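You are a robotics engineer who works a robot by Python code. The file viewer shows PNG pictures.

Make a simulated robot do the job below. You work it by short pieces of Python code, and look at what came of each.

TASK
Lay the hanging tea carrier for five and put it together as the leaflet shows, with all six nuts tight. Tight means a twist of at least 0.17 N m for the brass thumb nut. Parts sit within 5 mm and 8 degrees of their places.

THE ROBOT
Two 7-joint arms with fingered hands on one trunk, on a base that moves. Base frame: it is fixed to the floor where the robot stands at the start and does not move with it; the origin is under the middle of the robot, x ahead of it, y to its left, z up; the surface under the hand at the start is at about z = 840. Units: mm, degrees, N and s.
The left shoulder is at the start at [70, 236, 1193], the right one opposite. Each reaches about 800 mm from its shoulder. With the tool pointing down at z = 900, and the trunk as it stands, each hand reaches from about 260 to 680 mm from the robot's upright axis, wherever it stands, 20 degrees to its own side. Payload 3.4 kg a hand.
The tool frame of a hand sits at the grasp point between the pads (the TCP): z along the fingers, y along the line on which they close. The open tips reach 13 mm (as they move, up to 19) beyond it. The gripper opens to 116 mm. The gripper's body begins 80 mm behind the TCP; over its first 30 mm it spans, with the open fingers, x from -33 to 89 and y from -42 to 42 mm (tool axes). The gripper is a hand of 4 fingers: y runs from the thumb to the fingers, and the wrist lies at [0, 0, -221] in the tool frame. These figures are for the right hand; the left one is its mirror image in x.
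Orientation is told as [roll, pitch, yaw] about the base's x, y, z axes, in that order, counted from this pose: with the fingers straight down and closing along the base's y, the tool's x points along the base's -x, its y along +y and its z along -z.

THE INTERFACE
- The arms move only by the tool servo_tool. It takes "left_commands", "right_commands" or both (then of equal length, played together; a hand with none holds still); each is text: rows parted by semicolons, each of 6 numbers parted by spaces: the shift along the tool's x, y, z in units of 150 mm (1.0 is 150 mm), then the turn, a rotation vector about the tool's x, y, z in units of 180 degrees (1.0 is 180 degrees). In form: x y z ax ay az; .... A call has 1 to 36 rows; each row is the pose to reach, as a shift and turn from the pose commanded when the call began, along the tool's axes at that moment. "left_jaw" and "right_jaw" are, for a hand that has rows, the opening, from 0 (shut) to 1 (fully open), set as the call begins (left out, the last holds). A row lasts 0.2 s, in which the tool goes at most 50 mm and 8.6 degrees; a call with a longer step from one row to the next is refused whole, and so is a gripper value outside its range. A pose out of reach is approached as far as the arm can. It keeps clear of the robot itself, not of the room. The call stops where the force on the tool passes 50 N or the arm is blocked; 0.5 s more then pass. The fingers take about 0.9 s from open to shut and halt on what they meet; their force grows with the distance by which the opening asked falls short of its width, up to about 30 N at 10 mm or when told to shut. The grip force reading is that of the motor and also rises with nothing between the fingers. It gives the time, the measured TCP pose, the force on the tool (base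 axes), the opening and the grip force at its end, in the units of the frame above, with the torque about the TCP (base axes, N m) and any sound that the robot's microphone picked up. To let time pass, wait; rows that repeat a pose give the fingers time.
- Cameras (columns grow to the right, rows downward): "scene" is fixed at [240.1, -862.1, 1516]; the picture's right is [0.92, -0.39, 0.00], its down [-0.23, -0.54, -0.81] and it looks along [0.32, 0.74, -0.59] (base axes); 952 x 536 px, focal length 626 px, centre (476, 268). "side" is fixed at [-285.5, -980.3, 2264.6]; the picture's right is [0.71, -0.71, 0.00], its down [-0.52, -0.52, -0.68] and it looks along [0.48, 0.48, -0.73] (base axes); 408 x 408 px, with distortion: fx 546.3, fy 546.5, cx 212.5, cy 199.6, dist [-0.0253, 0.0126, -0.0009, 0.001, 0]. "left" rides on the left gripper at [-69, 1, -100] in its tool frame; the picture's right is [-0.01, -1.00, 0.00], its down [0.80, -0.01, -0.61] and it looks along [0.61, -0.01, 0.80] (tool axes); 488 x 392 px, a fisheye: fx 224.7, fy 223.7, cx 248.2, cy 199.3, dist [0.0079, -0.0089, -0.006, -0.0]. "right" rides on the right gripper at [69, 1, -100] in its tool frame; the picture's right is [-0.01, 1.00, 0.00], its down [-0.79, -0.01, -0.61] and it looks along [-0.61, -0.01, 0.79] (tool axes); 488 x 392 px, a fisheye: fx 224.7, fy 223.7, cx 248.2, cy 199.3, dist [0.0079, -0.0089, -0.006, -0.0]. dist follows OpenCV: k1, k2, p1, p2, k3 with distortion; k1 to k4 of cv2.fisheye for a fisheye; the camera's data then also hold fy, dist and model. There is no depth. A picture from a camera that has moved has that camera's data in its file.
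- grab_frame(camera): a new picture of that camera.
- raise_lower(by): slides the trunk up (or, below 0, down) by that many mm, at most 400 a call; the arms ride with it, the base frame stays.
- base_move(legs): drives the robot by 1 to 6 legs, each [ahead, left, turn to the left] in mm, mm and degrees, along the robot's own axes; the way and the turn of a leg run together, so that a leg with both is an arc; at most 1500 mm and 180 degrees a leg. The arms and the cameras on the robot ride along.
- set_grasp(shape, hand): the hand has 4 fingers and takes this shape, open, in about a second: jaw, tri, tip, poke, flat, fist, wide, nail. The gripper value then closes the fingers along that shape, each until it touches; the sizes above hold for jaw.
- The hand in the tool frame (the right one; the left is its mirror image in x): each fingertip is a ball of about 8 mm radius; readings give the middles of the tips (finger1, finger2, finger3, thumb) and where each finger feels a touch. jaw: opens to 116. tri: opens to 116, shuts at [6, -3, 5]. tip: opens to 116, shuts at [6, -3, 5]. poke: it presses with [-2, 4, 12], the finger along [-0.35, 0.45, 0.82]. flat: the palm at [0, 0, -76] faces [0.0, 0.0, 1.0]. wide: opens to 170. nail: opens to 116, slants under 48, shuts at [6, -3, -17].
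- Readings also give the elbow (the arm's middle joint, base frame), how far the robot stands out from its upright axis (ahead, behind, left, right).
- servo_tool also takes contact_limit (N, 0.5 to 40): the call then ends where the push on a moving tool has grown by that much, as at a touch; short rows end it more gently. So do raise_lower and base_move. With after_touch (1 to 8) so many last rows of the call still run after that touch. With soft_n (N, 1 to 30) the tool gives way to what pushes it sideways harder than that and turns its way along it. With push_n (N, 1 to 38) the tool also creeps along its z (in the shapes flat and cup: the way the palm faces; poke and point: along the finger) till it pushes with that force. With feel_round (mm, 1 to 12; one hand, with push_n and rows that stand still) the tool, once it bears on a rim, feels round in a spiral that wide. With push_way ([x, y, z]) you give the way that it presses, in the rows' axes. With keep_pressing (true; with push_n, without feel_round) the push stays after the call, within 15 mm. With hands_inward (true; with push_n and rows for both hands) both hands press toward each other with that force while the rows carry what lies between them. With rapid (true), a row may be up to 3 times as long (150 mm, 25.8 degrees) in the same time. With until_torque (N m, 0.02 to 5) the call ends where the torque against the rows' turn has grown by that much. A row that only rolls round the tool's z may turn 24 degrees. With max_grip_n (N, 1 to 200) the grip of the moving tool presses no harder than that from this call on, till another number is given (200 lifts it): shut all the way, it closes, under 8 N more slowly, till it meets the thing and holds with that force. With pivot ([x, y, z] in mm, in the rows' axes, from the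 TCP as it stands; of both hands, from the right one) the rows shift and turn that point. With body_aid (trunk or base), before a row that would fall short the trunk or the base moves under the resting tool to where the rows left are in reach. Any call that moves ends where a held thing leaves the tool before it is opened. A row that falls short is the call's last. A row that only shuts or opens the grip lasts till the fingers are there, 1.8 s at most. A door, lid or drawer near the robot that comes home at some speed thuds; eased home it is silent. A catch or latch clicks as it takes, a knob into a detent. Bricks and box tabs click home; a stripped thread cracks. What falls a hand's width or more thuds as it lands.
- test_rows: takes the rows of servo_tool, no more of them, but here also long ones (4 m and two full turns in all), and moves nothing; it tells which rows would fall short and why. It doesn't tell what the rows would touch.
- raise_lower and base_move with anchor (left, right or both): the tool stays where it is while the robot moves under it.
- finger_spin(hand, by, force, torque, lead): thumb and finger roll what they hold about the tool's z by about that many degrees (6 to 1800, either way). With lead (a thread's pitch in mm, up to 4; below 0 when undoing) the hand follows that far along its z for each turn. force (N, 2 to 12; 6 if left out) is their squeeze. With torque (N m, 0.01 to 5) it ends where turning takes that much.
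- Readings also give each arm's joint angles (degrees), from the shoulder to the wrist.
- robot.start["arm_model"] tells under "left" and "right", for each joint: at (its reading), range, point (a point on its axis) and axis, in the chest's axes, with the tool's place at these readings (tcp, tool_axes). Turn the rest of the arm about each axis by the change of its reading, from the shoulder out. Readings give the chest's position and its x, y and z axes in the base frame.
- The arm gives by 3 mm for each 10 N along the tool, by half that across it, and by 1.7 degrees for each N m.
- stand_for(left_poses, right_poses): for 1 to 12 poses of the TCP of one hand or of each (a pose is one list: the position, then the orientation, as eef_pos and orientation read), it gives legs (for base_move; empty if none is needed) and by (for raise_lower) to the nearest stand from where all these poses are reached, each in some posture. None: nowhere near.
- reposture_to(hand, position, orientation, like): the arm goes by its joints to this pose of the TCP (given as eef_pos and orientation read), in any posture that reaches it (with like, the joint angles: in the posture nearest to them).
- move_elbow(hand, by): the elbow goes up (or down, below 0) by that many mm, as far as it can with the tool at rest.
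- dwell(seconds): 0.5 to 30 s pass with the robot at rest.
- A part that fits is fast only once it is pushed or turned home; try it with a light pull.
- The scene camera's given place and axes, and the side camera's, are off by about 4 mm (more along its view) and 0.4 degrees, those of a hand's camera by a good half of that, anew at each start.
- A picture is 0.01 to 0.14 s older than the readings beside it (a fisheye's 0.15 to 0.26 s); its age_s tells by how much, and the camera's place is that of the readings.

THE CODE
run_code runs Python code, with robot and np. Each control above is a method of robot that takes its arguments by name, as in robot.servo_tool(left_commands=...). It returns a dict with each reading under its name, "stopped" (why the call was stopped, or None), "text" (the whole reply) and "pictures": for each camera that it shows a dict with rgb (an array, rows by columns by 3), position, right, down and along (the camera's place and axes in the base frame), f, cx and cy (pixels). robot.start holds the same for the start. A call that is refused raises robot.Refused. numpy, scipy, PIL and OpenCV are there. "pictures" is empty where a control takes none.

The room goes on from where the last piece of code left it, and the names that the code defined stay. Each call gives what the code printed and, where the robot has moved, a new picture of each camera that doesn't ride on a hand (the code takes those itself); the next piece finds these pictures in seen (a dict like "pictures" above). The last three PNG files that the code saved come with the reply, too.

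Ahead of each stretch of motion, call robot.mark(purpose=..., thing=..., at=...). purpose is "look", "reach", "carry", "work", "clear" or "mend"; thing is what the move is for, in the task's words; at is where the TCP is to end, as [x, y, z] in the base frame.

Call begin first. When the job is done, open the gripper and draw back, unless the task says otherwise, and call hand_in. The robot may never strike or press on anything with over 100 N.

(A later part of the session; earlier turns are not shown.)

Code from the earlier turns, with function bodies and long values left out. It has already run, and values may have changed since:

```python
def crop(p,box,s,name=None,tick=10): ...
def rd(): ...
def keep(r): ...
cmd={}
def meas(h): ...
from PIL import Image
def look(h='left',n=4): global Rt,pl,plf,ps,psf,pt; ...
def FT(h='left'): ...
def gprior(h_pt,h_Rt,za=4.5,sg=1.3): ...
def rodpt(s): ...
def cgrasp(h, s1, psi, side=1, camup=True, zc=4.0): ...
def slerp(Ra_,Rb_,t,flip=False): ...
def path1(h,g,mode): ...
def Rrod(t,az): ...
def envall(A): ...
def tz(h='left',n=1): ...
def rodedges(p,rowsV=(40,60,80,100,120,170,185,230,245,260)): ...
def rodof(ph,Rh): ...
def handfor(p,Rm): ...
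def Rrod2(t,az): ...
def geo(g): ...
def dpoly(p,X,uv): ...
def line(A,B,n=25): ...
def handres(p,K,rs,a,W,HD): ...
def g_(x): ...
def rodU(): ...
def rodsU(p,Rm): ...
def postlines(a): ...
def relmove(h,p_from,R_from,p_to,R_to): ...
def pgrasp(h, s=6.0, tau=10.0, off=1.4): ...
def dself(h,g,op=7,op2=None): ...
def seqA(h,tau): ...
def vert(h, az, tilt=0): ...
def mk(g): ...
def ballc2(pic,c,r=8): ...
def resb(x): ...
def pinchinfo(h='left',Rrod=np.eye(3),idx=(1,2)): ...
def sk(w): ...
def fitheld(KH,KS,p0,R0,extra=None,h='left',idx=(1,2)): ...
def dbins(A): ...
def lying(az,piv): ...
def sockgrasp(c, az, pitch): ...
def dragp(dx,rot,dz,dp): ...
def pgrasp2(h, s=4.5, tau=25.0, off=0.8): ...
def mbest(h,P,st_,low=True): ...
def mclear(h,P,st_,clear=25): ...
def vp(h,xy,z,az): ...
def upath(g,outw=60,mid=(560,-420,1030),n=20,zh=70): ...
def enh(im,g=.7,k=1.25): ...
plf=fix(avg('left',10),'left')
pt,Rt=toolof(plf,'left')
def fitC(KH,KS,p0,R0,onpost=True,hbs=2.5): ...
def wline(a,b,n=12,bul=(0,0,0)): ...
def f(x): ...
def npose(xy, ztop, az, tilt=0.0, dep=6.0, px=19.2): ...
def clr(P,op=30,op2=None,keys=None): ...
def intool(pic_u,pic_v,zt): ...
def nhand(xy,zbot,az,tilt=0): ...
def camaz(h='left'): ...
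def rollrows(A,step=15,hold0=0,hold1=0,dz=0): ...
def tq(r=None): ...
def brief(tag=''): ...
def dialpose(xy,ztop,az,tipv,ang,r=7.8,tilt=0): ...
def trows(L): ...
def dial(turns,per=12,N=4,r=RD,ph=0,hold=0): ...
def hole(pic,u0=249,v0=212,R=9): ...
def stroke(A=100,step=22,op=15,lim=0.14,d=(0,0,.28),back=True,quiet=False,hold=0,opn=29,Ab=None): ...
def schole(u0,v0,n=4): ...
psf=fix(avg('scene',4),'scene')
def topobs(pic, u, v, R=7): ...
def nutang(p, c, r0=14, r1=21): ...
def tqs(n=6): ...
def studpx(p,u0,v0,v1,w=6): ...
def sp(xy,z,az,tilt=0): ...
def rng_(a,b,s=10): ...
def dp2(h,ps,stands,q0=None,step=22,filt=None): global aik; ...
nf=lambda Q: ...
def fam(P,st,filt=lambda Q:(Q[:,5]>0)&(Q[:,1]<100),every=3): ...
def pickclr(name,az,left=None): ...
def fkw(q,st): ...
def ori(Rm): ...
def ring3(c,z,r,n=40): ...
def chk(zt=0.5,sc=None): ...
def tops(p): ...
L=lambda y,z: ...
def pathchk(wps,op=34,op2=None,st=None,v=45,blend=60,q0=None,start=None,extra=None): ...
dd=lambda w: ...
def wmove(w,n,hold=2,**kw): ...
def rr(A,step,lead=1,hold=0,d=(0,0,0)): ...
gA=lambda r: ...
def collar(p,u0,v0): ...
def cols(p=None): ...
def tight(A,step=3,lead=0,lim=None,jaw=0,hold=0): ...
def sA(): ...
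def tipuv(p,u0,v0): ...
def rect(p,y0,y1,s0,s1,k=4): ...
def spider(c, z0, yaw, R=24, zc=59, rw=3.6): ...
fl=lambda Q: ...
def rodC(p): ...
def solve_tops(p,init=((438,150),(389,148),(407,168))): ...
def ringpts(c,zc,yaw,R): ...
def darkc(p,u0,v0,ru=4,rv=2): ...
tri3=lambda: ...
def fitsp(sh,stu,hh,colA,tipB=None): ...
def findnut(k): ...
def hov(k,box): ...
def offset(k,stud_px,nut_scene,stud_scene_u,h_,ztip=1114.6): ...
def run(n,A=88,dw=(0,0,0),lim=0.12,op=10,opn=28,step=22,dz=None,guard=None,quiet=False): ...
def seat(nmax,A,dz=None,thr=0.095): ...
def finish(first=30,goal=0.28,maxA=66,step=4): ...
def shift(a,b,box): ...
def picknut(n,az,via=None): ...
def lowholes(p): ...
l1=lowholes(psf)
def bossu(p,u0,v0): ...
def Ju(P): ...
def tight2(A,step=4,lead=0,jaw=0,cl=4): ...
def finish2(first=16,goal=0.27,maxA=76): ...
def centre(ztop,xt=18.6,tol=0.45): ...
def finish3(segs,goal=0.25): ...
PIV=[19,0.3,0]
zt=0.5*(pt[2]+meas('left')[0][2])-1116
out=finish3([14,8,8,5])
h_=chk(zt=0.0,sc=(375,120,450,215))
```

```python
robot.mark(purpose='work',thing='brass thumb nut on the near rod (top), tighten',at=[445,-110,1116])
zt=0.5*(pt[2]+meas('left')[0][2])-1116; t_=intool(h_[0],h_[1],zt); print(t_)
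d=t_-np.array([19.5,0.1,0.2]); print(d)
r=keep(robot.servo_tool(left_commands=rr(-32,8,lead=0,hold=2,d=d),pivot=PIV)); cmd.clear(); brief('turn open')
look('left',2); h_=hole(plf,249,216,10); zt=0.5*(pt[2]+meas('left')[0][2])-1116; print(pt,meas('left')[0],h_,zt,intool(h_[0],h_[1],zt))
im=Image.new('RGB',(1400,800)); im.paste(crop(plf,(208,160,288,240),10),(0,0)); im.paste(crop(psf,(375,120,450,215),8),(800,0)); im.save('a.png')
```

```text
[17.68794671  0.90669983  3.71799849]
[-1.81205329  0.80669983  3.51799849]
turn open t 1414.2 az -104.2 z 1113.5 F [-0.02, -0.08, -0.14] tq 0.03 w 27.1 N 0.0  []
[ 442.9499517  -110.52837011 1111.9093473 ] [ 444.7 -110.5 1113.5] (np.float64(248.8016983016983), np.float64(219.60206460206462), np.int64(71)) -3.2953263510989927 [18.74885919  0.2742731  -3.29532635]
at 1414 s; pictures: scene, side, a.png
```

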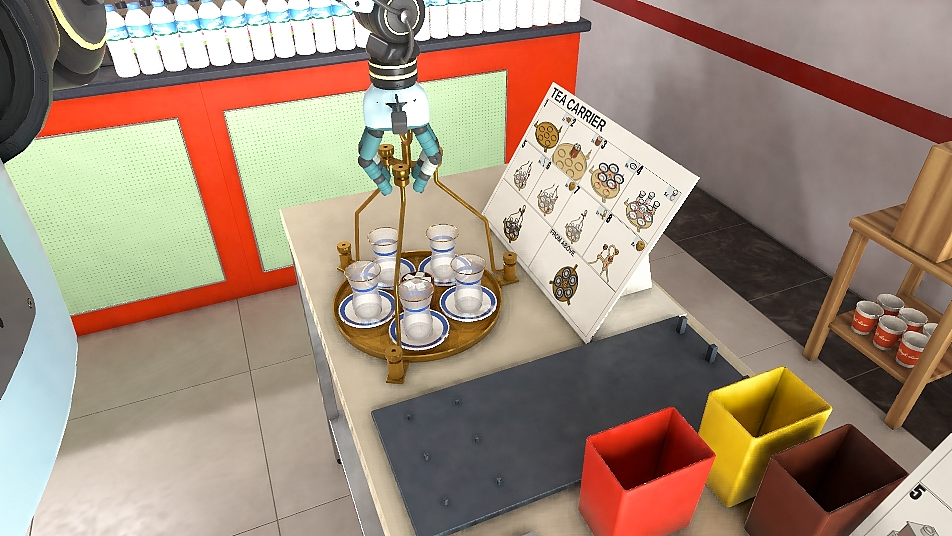

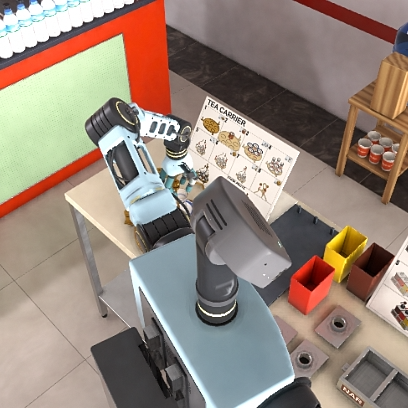

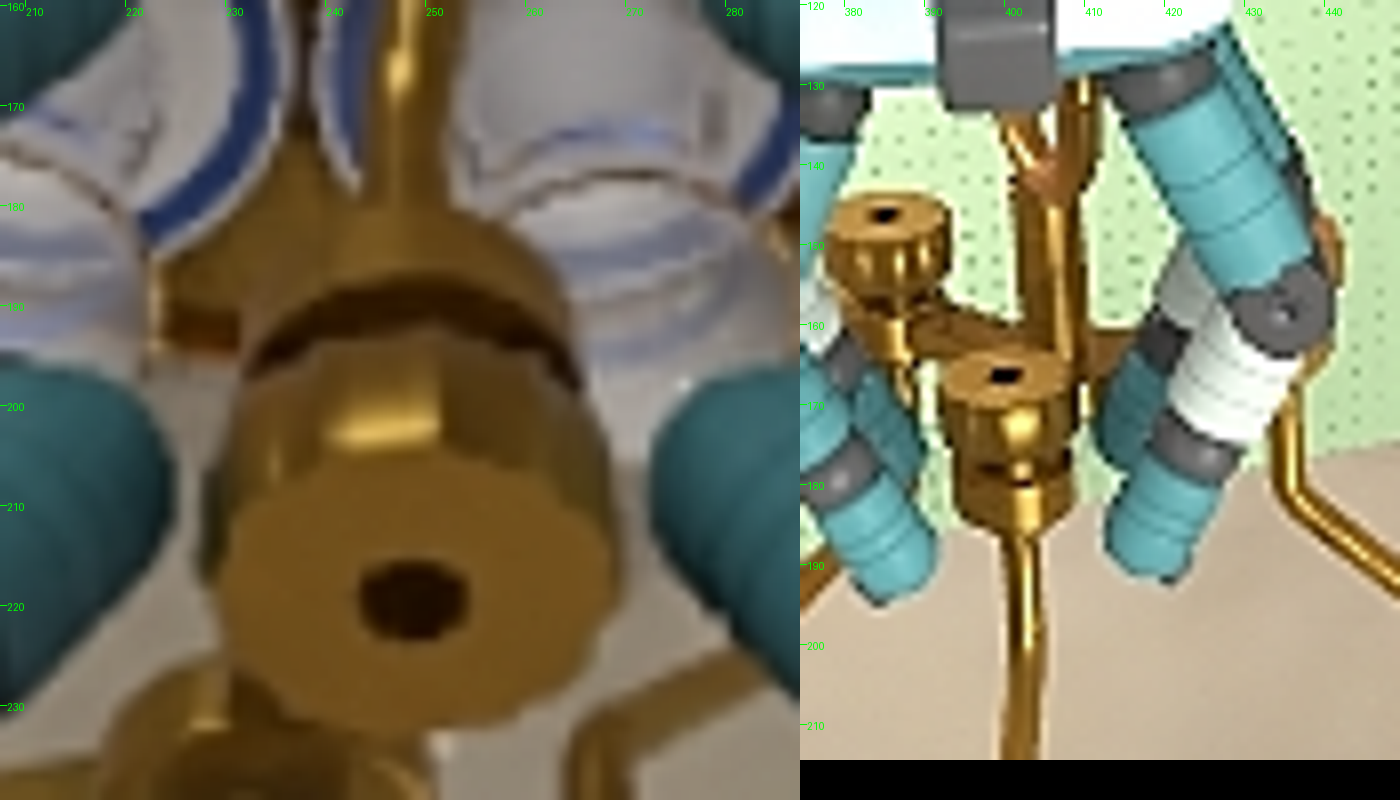

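```python
d=np.array([-0.5,0.15,-2.3])
r=keep(robot.servo_tool(left_commands='; '.join(['%.5f %.5f %.5f 0 0 0'%tuple(d/150)]*5))); cmd.clear(); brief('up')
look('left',2); h_=hole(plf,249,216,10); zt=0.5*(pt[2]+meas('left')[0][2])-1116; print(pt,meas('left')[0],h_,zt,intool(h_[0],h_[1],zt))
```

```text
up t 1415.3 az -104.3 z 1115.3 F [0.14, -0.13, -0.04] tq -0.007 w 27.1 N 0.0  []
[ 445.27659042 -111.30799254 1114.25887016] [ 444.5 -110.5 1115.3] (np.float64(249.9327079544367), np.float64(220.42213075524074), np.int64(62)) -1.220564918502987 [21.31172368 -0.43080922 -1.22056492]
at 1415 s; pictures: scene, side
```

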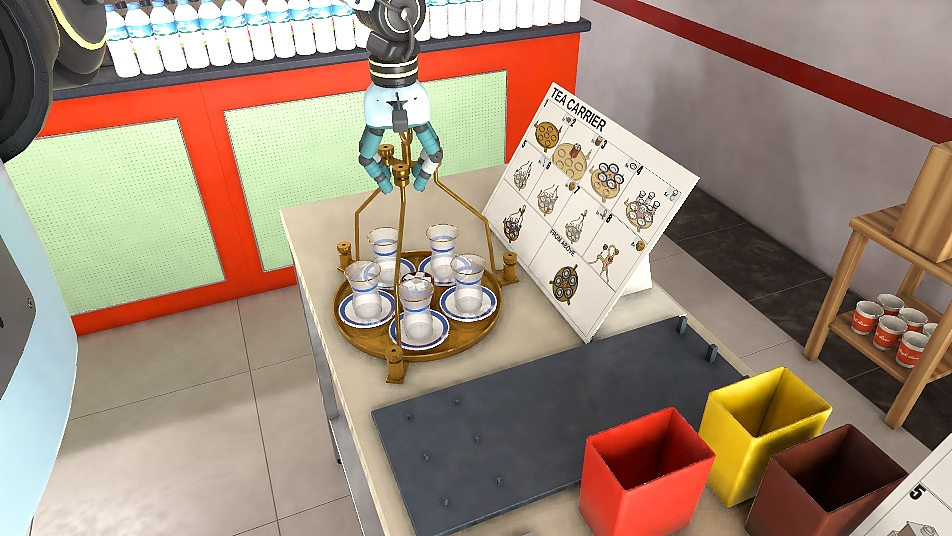

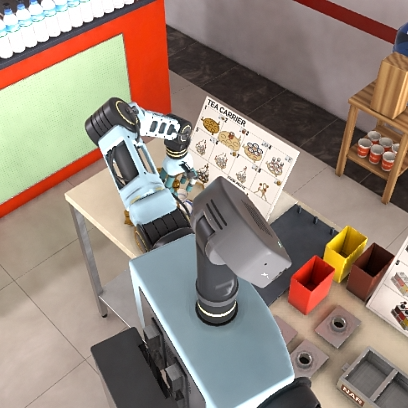

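```python
look('left',3); h_=hole(plf,249,218,10); zt=0.5*(pt[2]+meas('left')[0][2])-1116; print(pt,meas('left')[0],h_,zt,intool(h_[0],h_[1],zt))
im=Image.new('RGB',(1400,800)); im.paste(crop(plf,(208,160,288,240),10),(0,0)); im.paste(crop(psf,(375,120,450,215),8),(800,0)); im.save('a.png')
print(rd()['left_fingertips'])
```

```text
[ 445.27659042 -111.30799254 1114.25887016] [ 444.5 -110.5 1115.3] (np.float64(249.9309657546657), np.float64(220.44075013589418), np.int64(61)) -1.220564918502987 [21.32670858 -0.42999715 -1.22056492]
[[-18.4, 22.3, 5.3], [18.4, 22.4, 4.4], [19.3, -22.2, 5.6], [-19.3, -22.2, 4.7]]
at 1415 s; pictures: a.png
```

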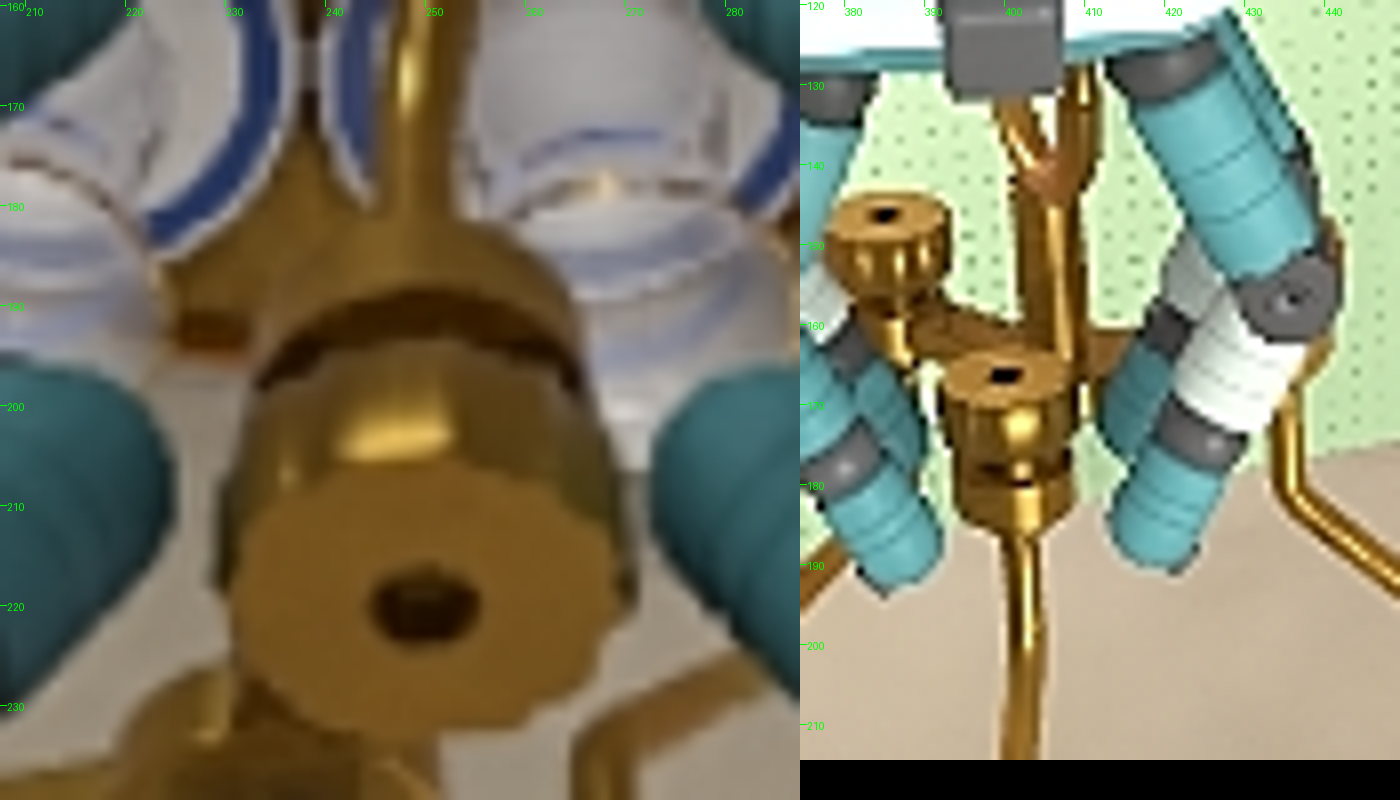

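```python
d=np.array([1.9,-0.4,-0.6])
r=keep(robot.servo_tool(left_commands='; '.join(['%.5f %.5f %.5f 0 0 0'%tuple(d/150)]*5))); cmd.clear(); brief('shift')
look('left',2); h_=hole(plf,249,217,10); zt=0.5*(pt[2]+meas('left')[0][2])-1116; print(pt,meas('left')[0],h_,zt,intool(h_[0],h_[1],zt))
```

```text
shift t 1416.4 az -104.3 z 1115.4 F [0.06, -0.07, -0.19] tq 0.031 w 27.1 N 0.1  []
[ 443.25941767 -109.43298419 1114.75959585] [ 445.5 -110.2 1115.4] (np.float64(248.58113998323554), np.float64(218.6764459346186), np.int64(68)) -0.9202020726802402 [20.19473156  0.37177782 -0.92020207]
at 1416 s; pictures: scene, side
```

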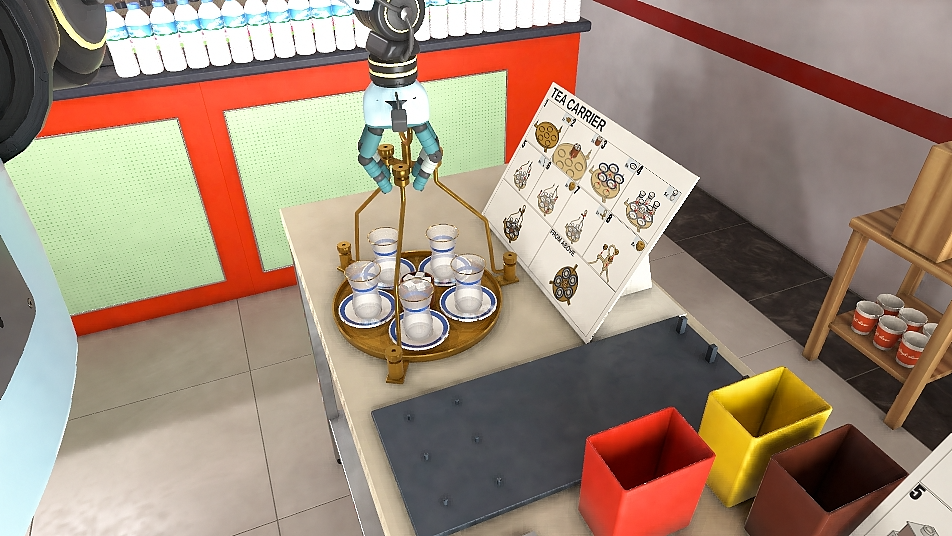

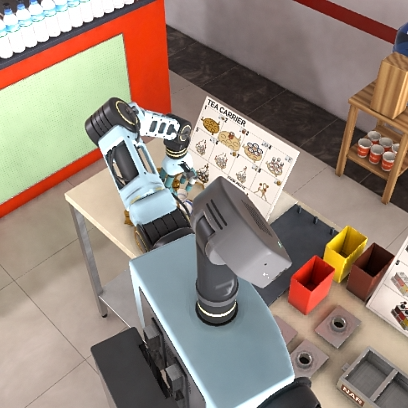

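```python
PIV=[19.5,0.3,0]
out=finish3([14,7,6,5]); print(out)
h_=chk(zt=0.0,sc=(375,120,450,215))
```

```text
grip t 1421.8 az -104.4 z 1115.1 F [1.44, -0.57, -0.4] tq -0.04 w 14.5 N 18.5  []
tight t 1423.7 az -118.1 z 1113.4 F [2.9, 0.5, -2.6] tq 0.165 w 14.5 N 29.8  []
tight t 1425.1 az -125.0 z 1114.6 F [4.1, 0.6, -1.0] tq -0.002 w 13.5 N 30.1  []
tight t 1426.5 az -131.1 z 1114.7 F [1.2, 1.1, 0.1] tq 0.083 w 12.9 N 30.3  []
tight t 1427.9 az -136.0 z 1115.5 F [-0.5, -3.1, 7.5] tq 0.197 w 12.9 N 30.2  []
open t 1429.7 az -136.0 z 1114.5 F [0.2, -0.13, 0.94] tq -0.005 w 29.7 N 0.0  []
[0.165, -0.002, 0.083, 0.197]
Traceback (most recent call last):
  File "code357", line 3, in <module>
    h_=chk(zt=0.0,sc=(375,120,450,215))
  File "code261", line 3, in chk
    look('left',2); h_=hole(plf,249,214); print('pt',pt.round(1),'hole',np.round(h_,1),intool(h_[0],h_[1],zt).round(2),'tops',tops(psf),'elbow',rd()['left_elbow'],rd()['left_joint angles'])
                                                                        ~~~~~~~~^^^^^^
TypeError: unsupported operand type(s) for *: 'NoneType' and 'float'
at 1430 s; pictures: scene, side
```

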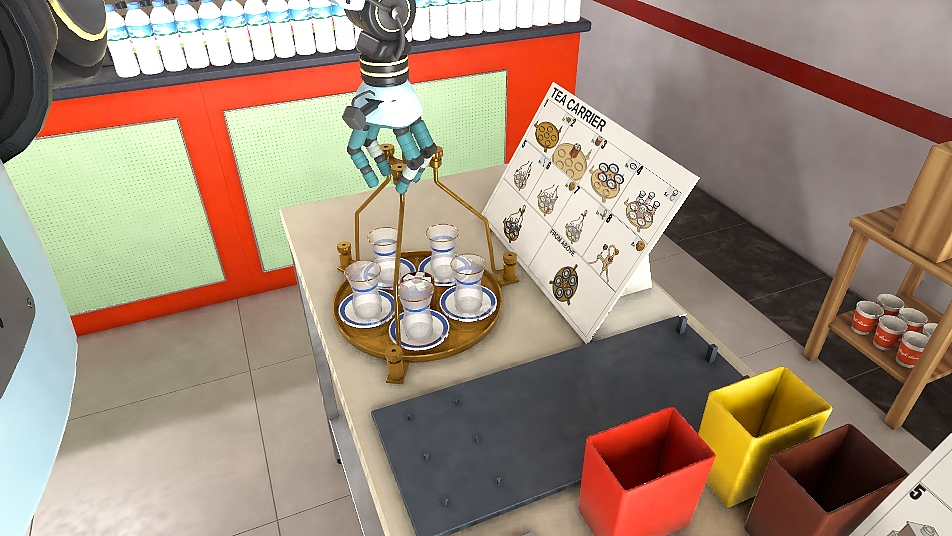

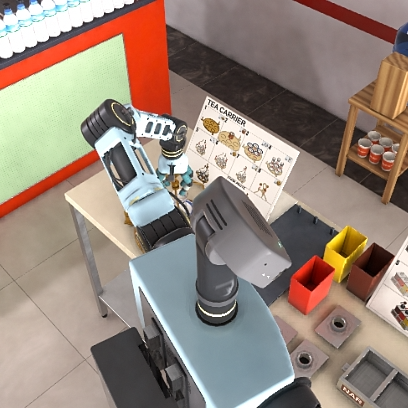

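```python
look('left',4); h_=hole(plf,249,219,12); print(pt,meas('left')[0],h_)
im=Image.new('RGB',(1400,800)); im.paste(crop(plf,(208,165,288,245),10),(0,0)); im.paste(crop(psf,(375,120,450,215),8),(800,0)); im.save('a.png')
print(rd()['left_fingertips'], rd()['left_touch'])
```

```text
[ 434.30530932 -103.23704663 1114.45304731] [ 435.3 -103.3 1114.5] (np.float64(248.7531100478469), np.float64(219.01311004784688), np.int64(71))
Traceback (most recent call last):
  File "code358", line 3, in <module>
    print(rd()['left_fingertips'], rd()['left_touch'])
                                   ~~~~^^^^^^^^^^^^^^
KeyError: 'left_touch'
at 1430 s; pictures: a.png
```

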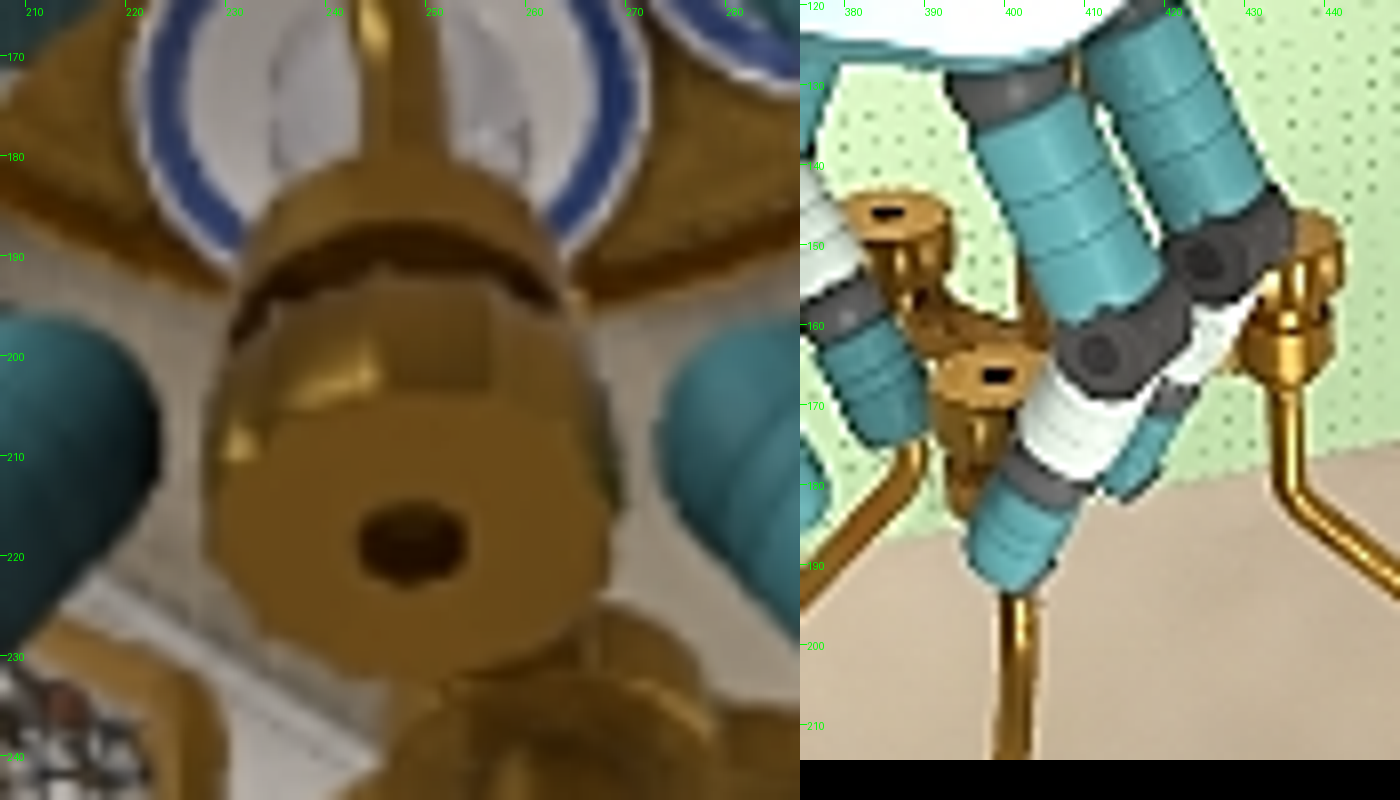

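```python
print(l1); print(lowholes(psf))
im=Image.new('RGB',(1500,900)); im.paste(crop(psf,(325,130,525,390),3),(0,0)); im.paste(crop(plf,(150,100,350,300),4),(650,0)); im.save('a.png')
```

```text
[[509.6165405  254.71027189]
 [343.26544678 244.33771311]
 [393.28320219 350.08828088]]
[[509.60443296 254.71199347]
 [343.27493197 244.32063479]
 [393.23470032 350.10283912]]
at 1430 s; pictures: a.png
```

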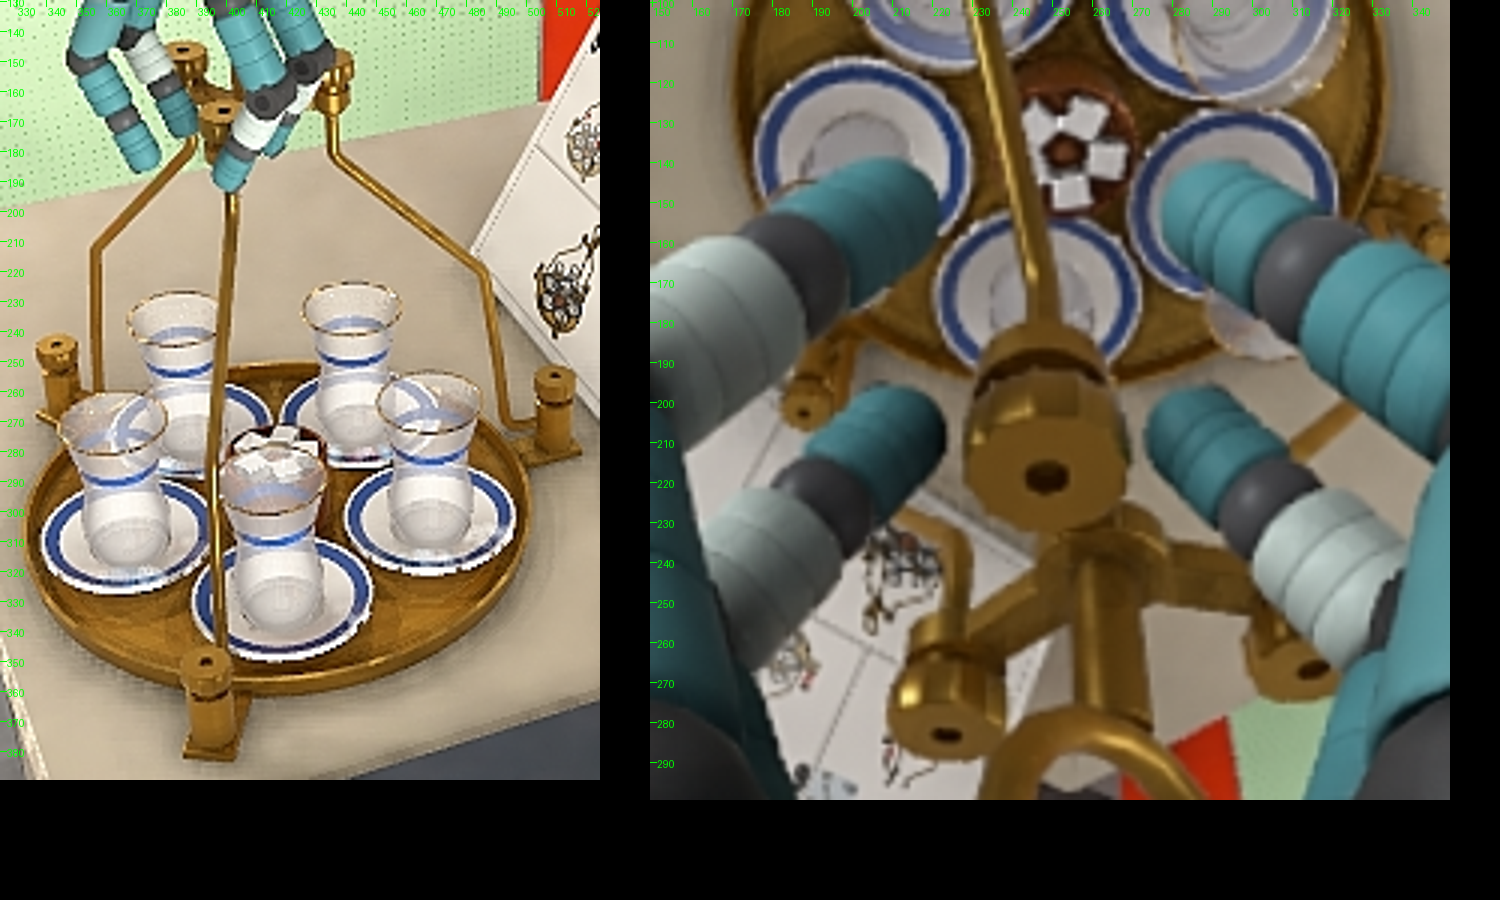

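```python
zt=0.5*(pt[2]+meas('left')[0][2])-1116; print(intool(h_[0],h_[1],zt))
im=crop(plf,(222,185,276,239),16); im.save('a.png')
```

```text
[19.9105487   0.27820722 -1.52347634]
at 1430 s; pictures: a.png
```

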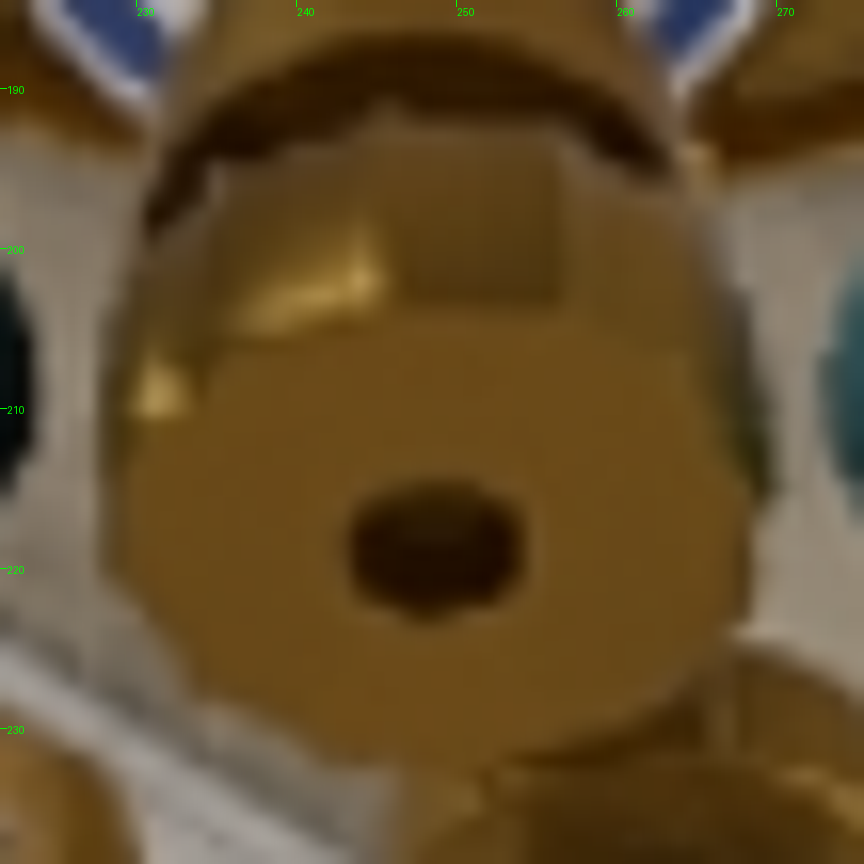

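```python
PIV=[19.0,0.3,0]
robot.mark(purpose='work',thing='brass thumb nut on the near rod (top), tighten',at=[445,-110,1116])
r=keep(robot.servo_tool(left_commands=rr(-34,8,lead=0,hold=2,d=(0.9,0.1,-1.4)),pivot=PIV)); cmd.clear(); brief('turn open')
look('left',4); h_=hole(plf,249,217,11); zt=0.5*(pt[2]+meas('left')[0][2])-1116; print(pt,meas('left')[0],h_,zt,intool(h_[0],h_[1],zt))
crop(plf,(222,185,276,239),16).save('a.png'); pre4=plf
```

```text
turn open t 1431.4 az -102.4 z 1116.6 F [-0.38, -0.08, 0.27] tq 0.003 w 29.6 N 0.0  []
[ 445.38502538 -108.41534406 1116.29581175] [ 443.8 -108.8 1116.6] (np.float64(250.8680442424762), np.float64(215.41978907656693), np.int64(64)) 0.44790587605439214 [18.84362989 -0.96135567  0.44790588]
at 1431 s; pictures: scene, side, a.png
```

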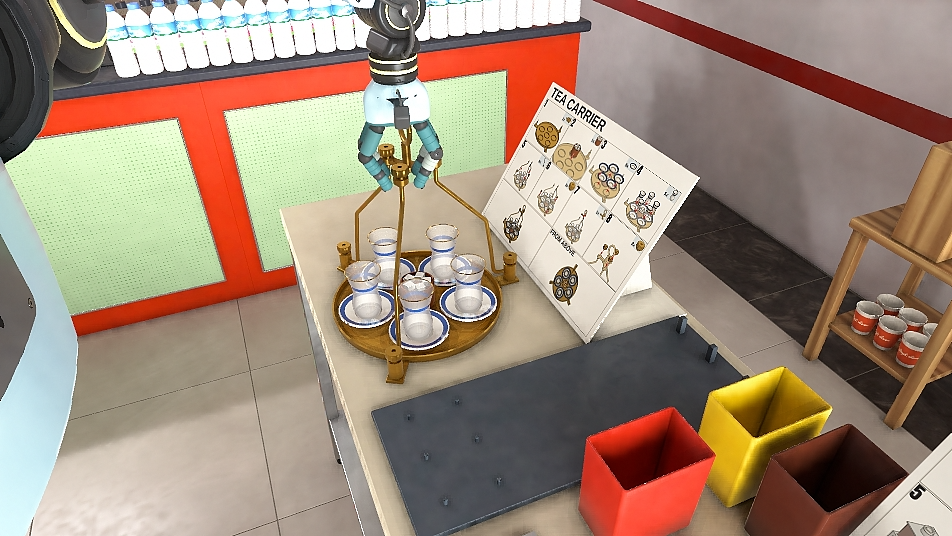

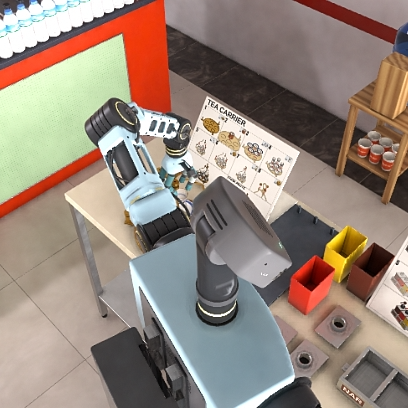

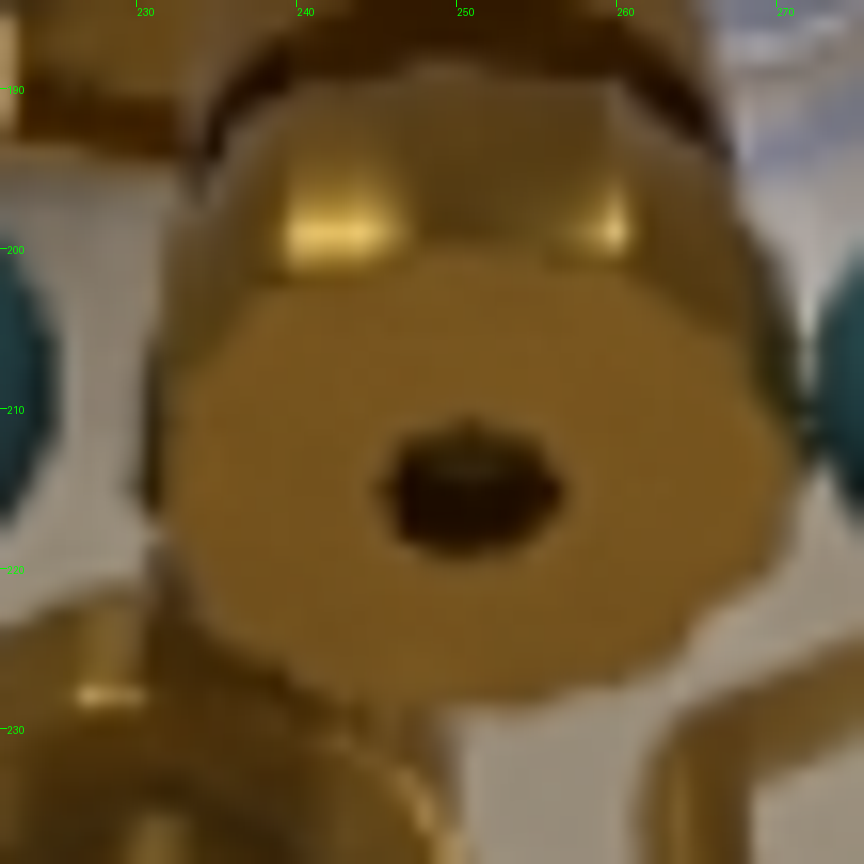

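```python
row='0 %.5f %.5f 0 0 0'%(-0.8/150,0.3/150)
r=keep(robot.servo_tool(left_commands=row+'; '+row,left_jaw=8/116)); brief('grip'); out=[]
for A in [14,5,4,4,4]:
    r=tight2(A,step=4); t_=tq(); F=np.linalg.norm(r['left_ft_force']); out.append(t_)
    if r['stopped'] or F>5.5: break
    if t_>0.24:
        m=tqs(3)
        if m>0.255: break
r=keep(robot.servo_tool(left_commands='0 0 0 0 0 0; 0 0 0 0 0 0; 0 0 0 0 0 0',left_jaw=28/116)); brief('open'); cmd.clear(); print(out)
look('left',4); h_=hole(plf,249,216,12); zt=0.5*(pt[2]+meas('left')[0][2])-1116; print(pt,meas('left')[0],h_,zt)
im=Image.new('RGB',(1470,870)); im.paste(crop(plf,(222,185,276,239),16),(0,0)); im.paste(crop(psf,(375,120,450,215),8),(870,0)); im.save('a.png'); print(lowholes(psf)-l1)
```

```text
grip t 1436.8 az -102.3 z 1116.1 F [0.9, 0.7, 1.5] tq 0.084 w 14.7 N 21.4  []
tight t 1438.5 az -108.5 z 1115.1 F [2.6, 7.1, -1.0] tq -0.108 w 14.6 N 30.2 STOP stopped in row 4 (left hand): the force on the tool changed by as much []
open t 1441.6 az -108.2 z 1121.6 F [0.44, 1.15, -0.16] tq -0.019 w 28.6 N 0.0  []
[-0.108]
[ 442.54921882 -105.47215708 1120.0906344 ] [ 442.4 -105.2 1121.6] (np.float64(248.94497742663657), np.float64(208.87368322046652), np.int64(63)) 4.845317200462887
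[[-0.01652446  0.0009652 ]
 [-0.02242205 -0.00210753]
 [-0.04875465  0.01060492]]
at 1442 s; pictures: scene, side, a.png
```

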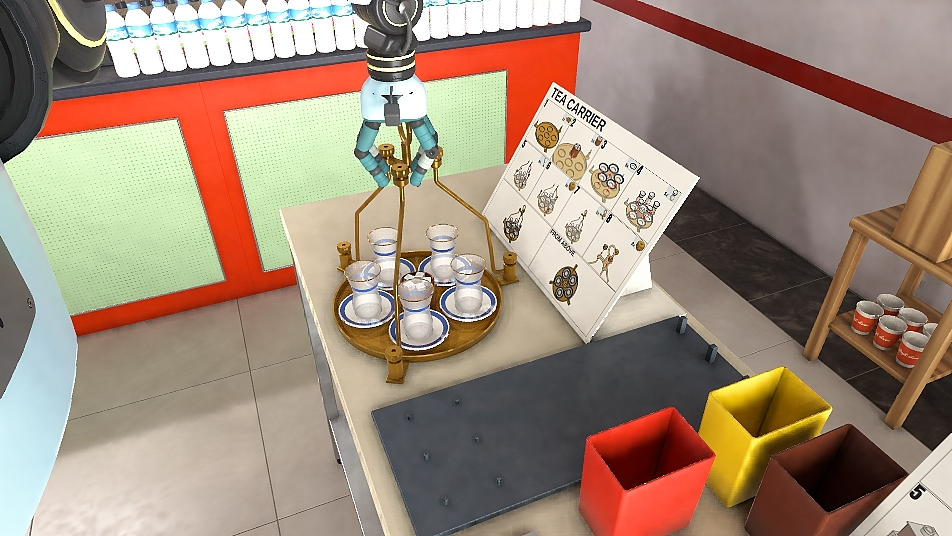

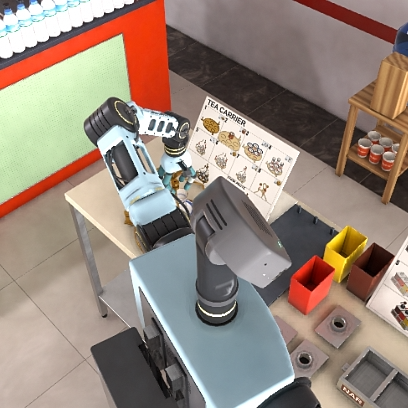

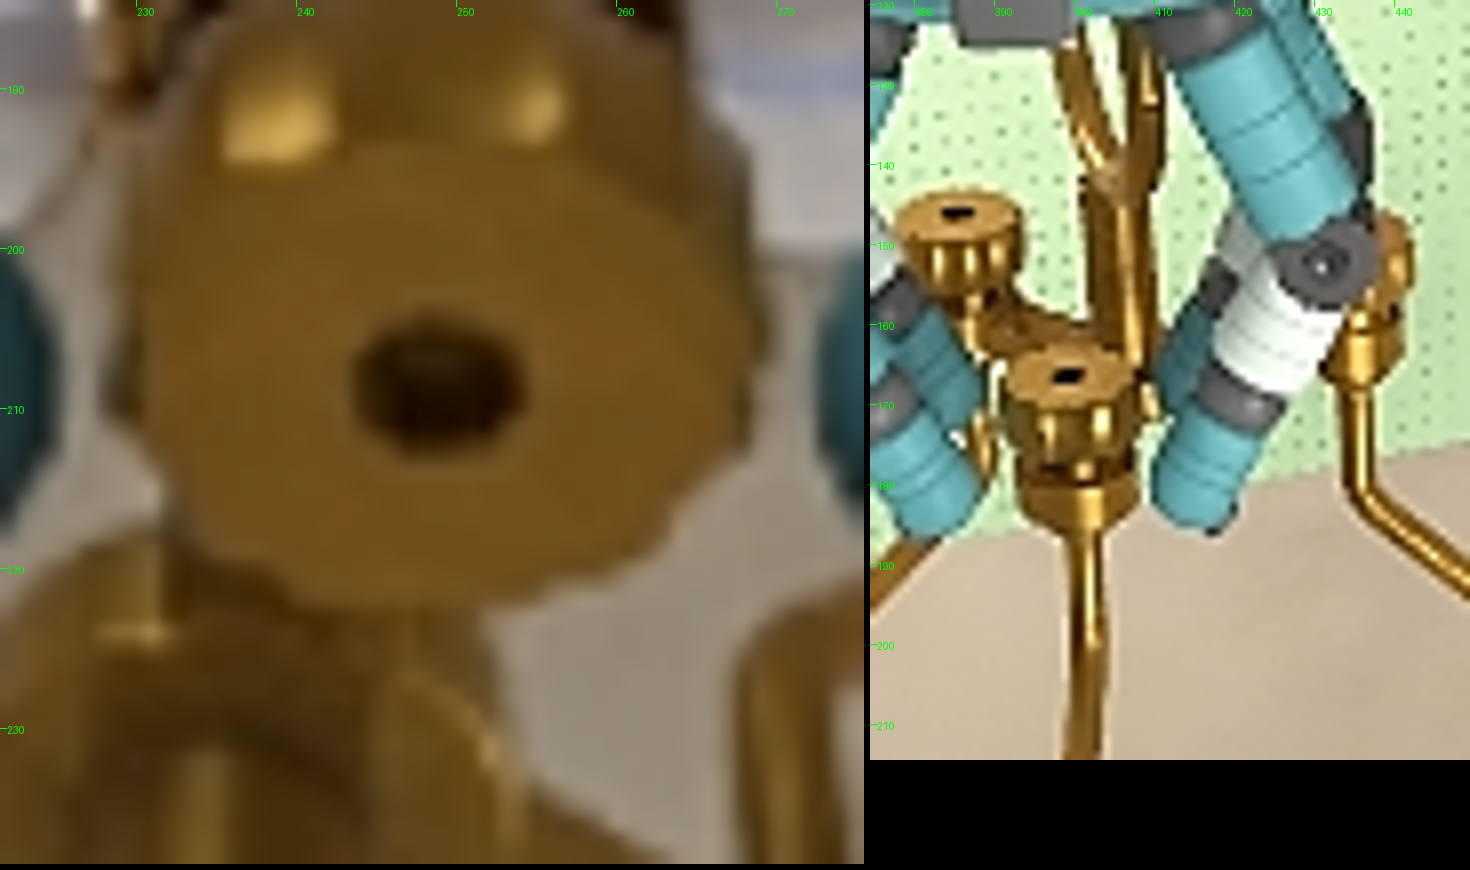

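```python
robot.mark(purpose='mend',thing='brass thumb nut on the near rod (top): new grip on the flats',at=[443,-108,1116])
t_=intool(h_[0],h_[1],zt); print(t_)
d=np.array([t_[0]-19.3,t_[1]-0.1,3.2]); print(d)
r=keep(robot.servo_tool(left_commands=rr(3.5,1.2,lead=0,hold=2,d=d),pivot=PIV)); cmd.clear(); brief('turn open')
look('left',4); h_=hole(plf,249,215,12); zt=0.5*(pt[2]+meas('left')[0][2])-1116; print(pt,meas('left')[0],h_,zt,intool(h_[0],h_[1],zt))
crop(plf,(222,185,276,239),16).save('a.png'); pre5=plf
```

```text
[17.50341993  0.14746832  4.8453172 ]
[-1.79658007  0.04746832  3.2       ]
turn open t 1443.7 az -111.6 z 1115.5 F [0.03, -0.28, 0.24] tq -0.027 w 28.6 N 0.0  []
[ 441.22569933 -107.21623006 1115.65088287] [ 441.4 -108.1 1115.5] (np.float64(248.36817317271985), np.float64(217.29788968390545), np.int64(67)) -0.4245585628762001 [19.55127706  0.49976592 -0.42455856]
at 1444 s; pictures: scene, side, a.png
```

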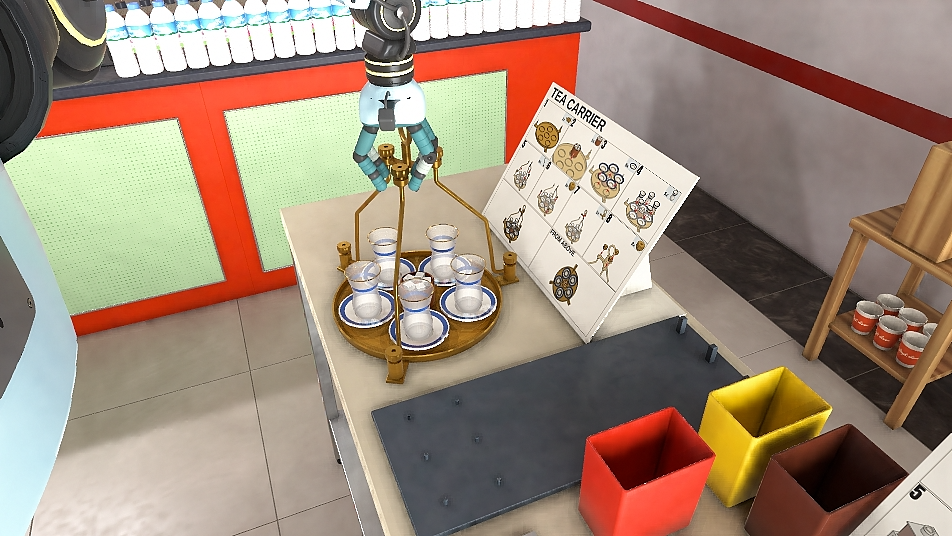

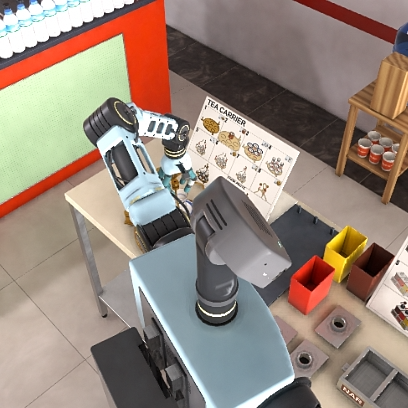

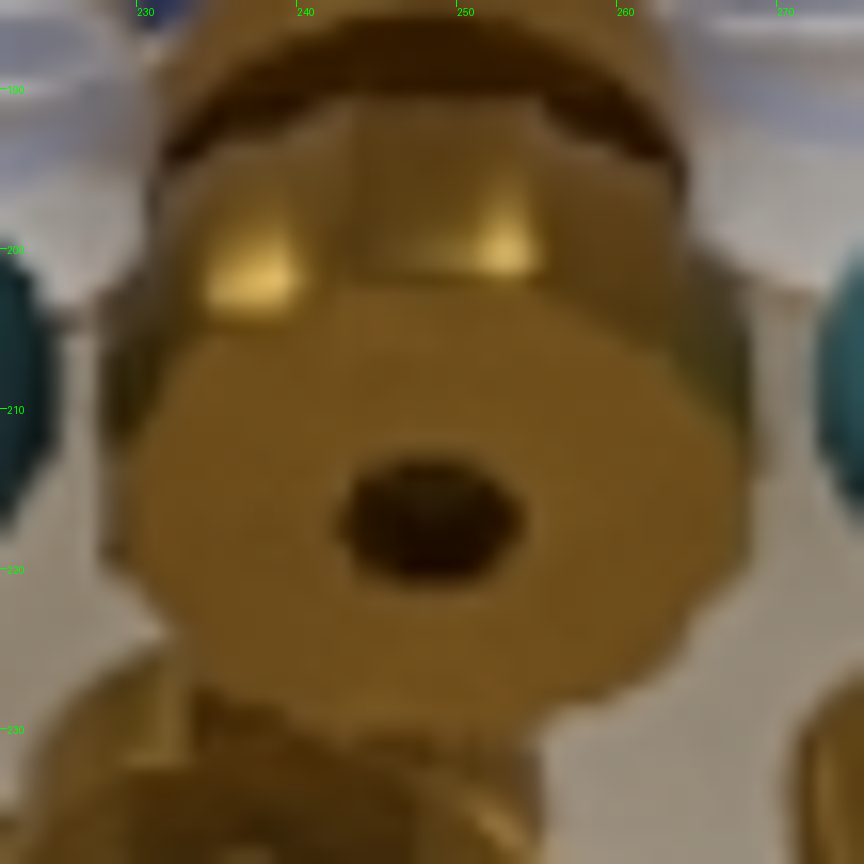

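```python
robot.mark(purpose='work',thing='brass thumb nut on the near rod (top), tighten',at=[436,-104,1116])
PIV=[19.4,0.3,0]
r=keep(robot.servo_tool(left_commands='0 0 0 0 0 0; 0 0 0 0 0 0',left_jaw=8/116)); brief('grip'); out=[]
for A in [12,5,4,4,4]:
    r=tight2(A,step=4); t_=tq(); F=np.linalg.norm(r['left_ft_force']); out.append(t_)
    if r['stopped'] or F>5.5: break
    if t_>0.235:
        m=tqs(3)
        if m>0.255: break
r=keep(robot.servo_tool(left_commands='0 0 0 0 0 0; 0 0 0 0 0 0; 0 0 0 0 0 0',left_jaw=28/116)); brief('open'); cmd.clear(); print(out)
look('left',4); h_=hole(plf,249,216,12); zt=0.5*(pt[2]+meas('left')[0][2])-1116; print(pt,meas('left')[0],h_,zt)
im=Image.new('RGB',(1470,870)); im.paste(crop(plf,(222,185,276,239),16),(0,0)); im.paste(crop(psf,(375,120,450,215),8),(870,0)); im.save('a.png'); print(lowholes(psf)-l1)
```

```text
grip t 1449.1 az -111.6 z 1115.3 F [0.36, 0.18, 0.0] tq 0.025 w 12.5 N 13.7  []
tight t 1450.2 az -114.2 z 1114.8 F [2.9, 6.5, -2.0] tq -0.003 w 12.6 N 29.7 STOP stopped in row 3 (left hand): the force on the tool changed by as much []
open t 1453.3 az -114.2 z 1120.2 F [0.36, 1.22, -0.37] tq -0.054 w 29.5 N 0.2  []
[-0.003]
[ 440.36675696 -105.41273532 1120.53426479] [ 442.4 -104.1 1120.2] (np.float64(248.93511202007994), np.float64(211.87143255554523), np.int64(70)) 4.367132392917938
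[[-0.00658618  0.00703396]
 [-0.01109432 -0.01931015]
 [-0.0481136   0.015787  ]]
at 1453 s; pictures: scene, side, a.png
```

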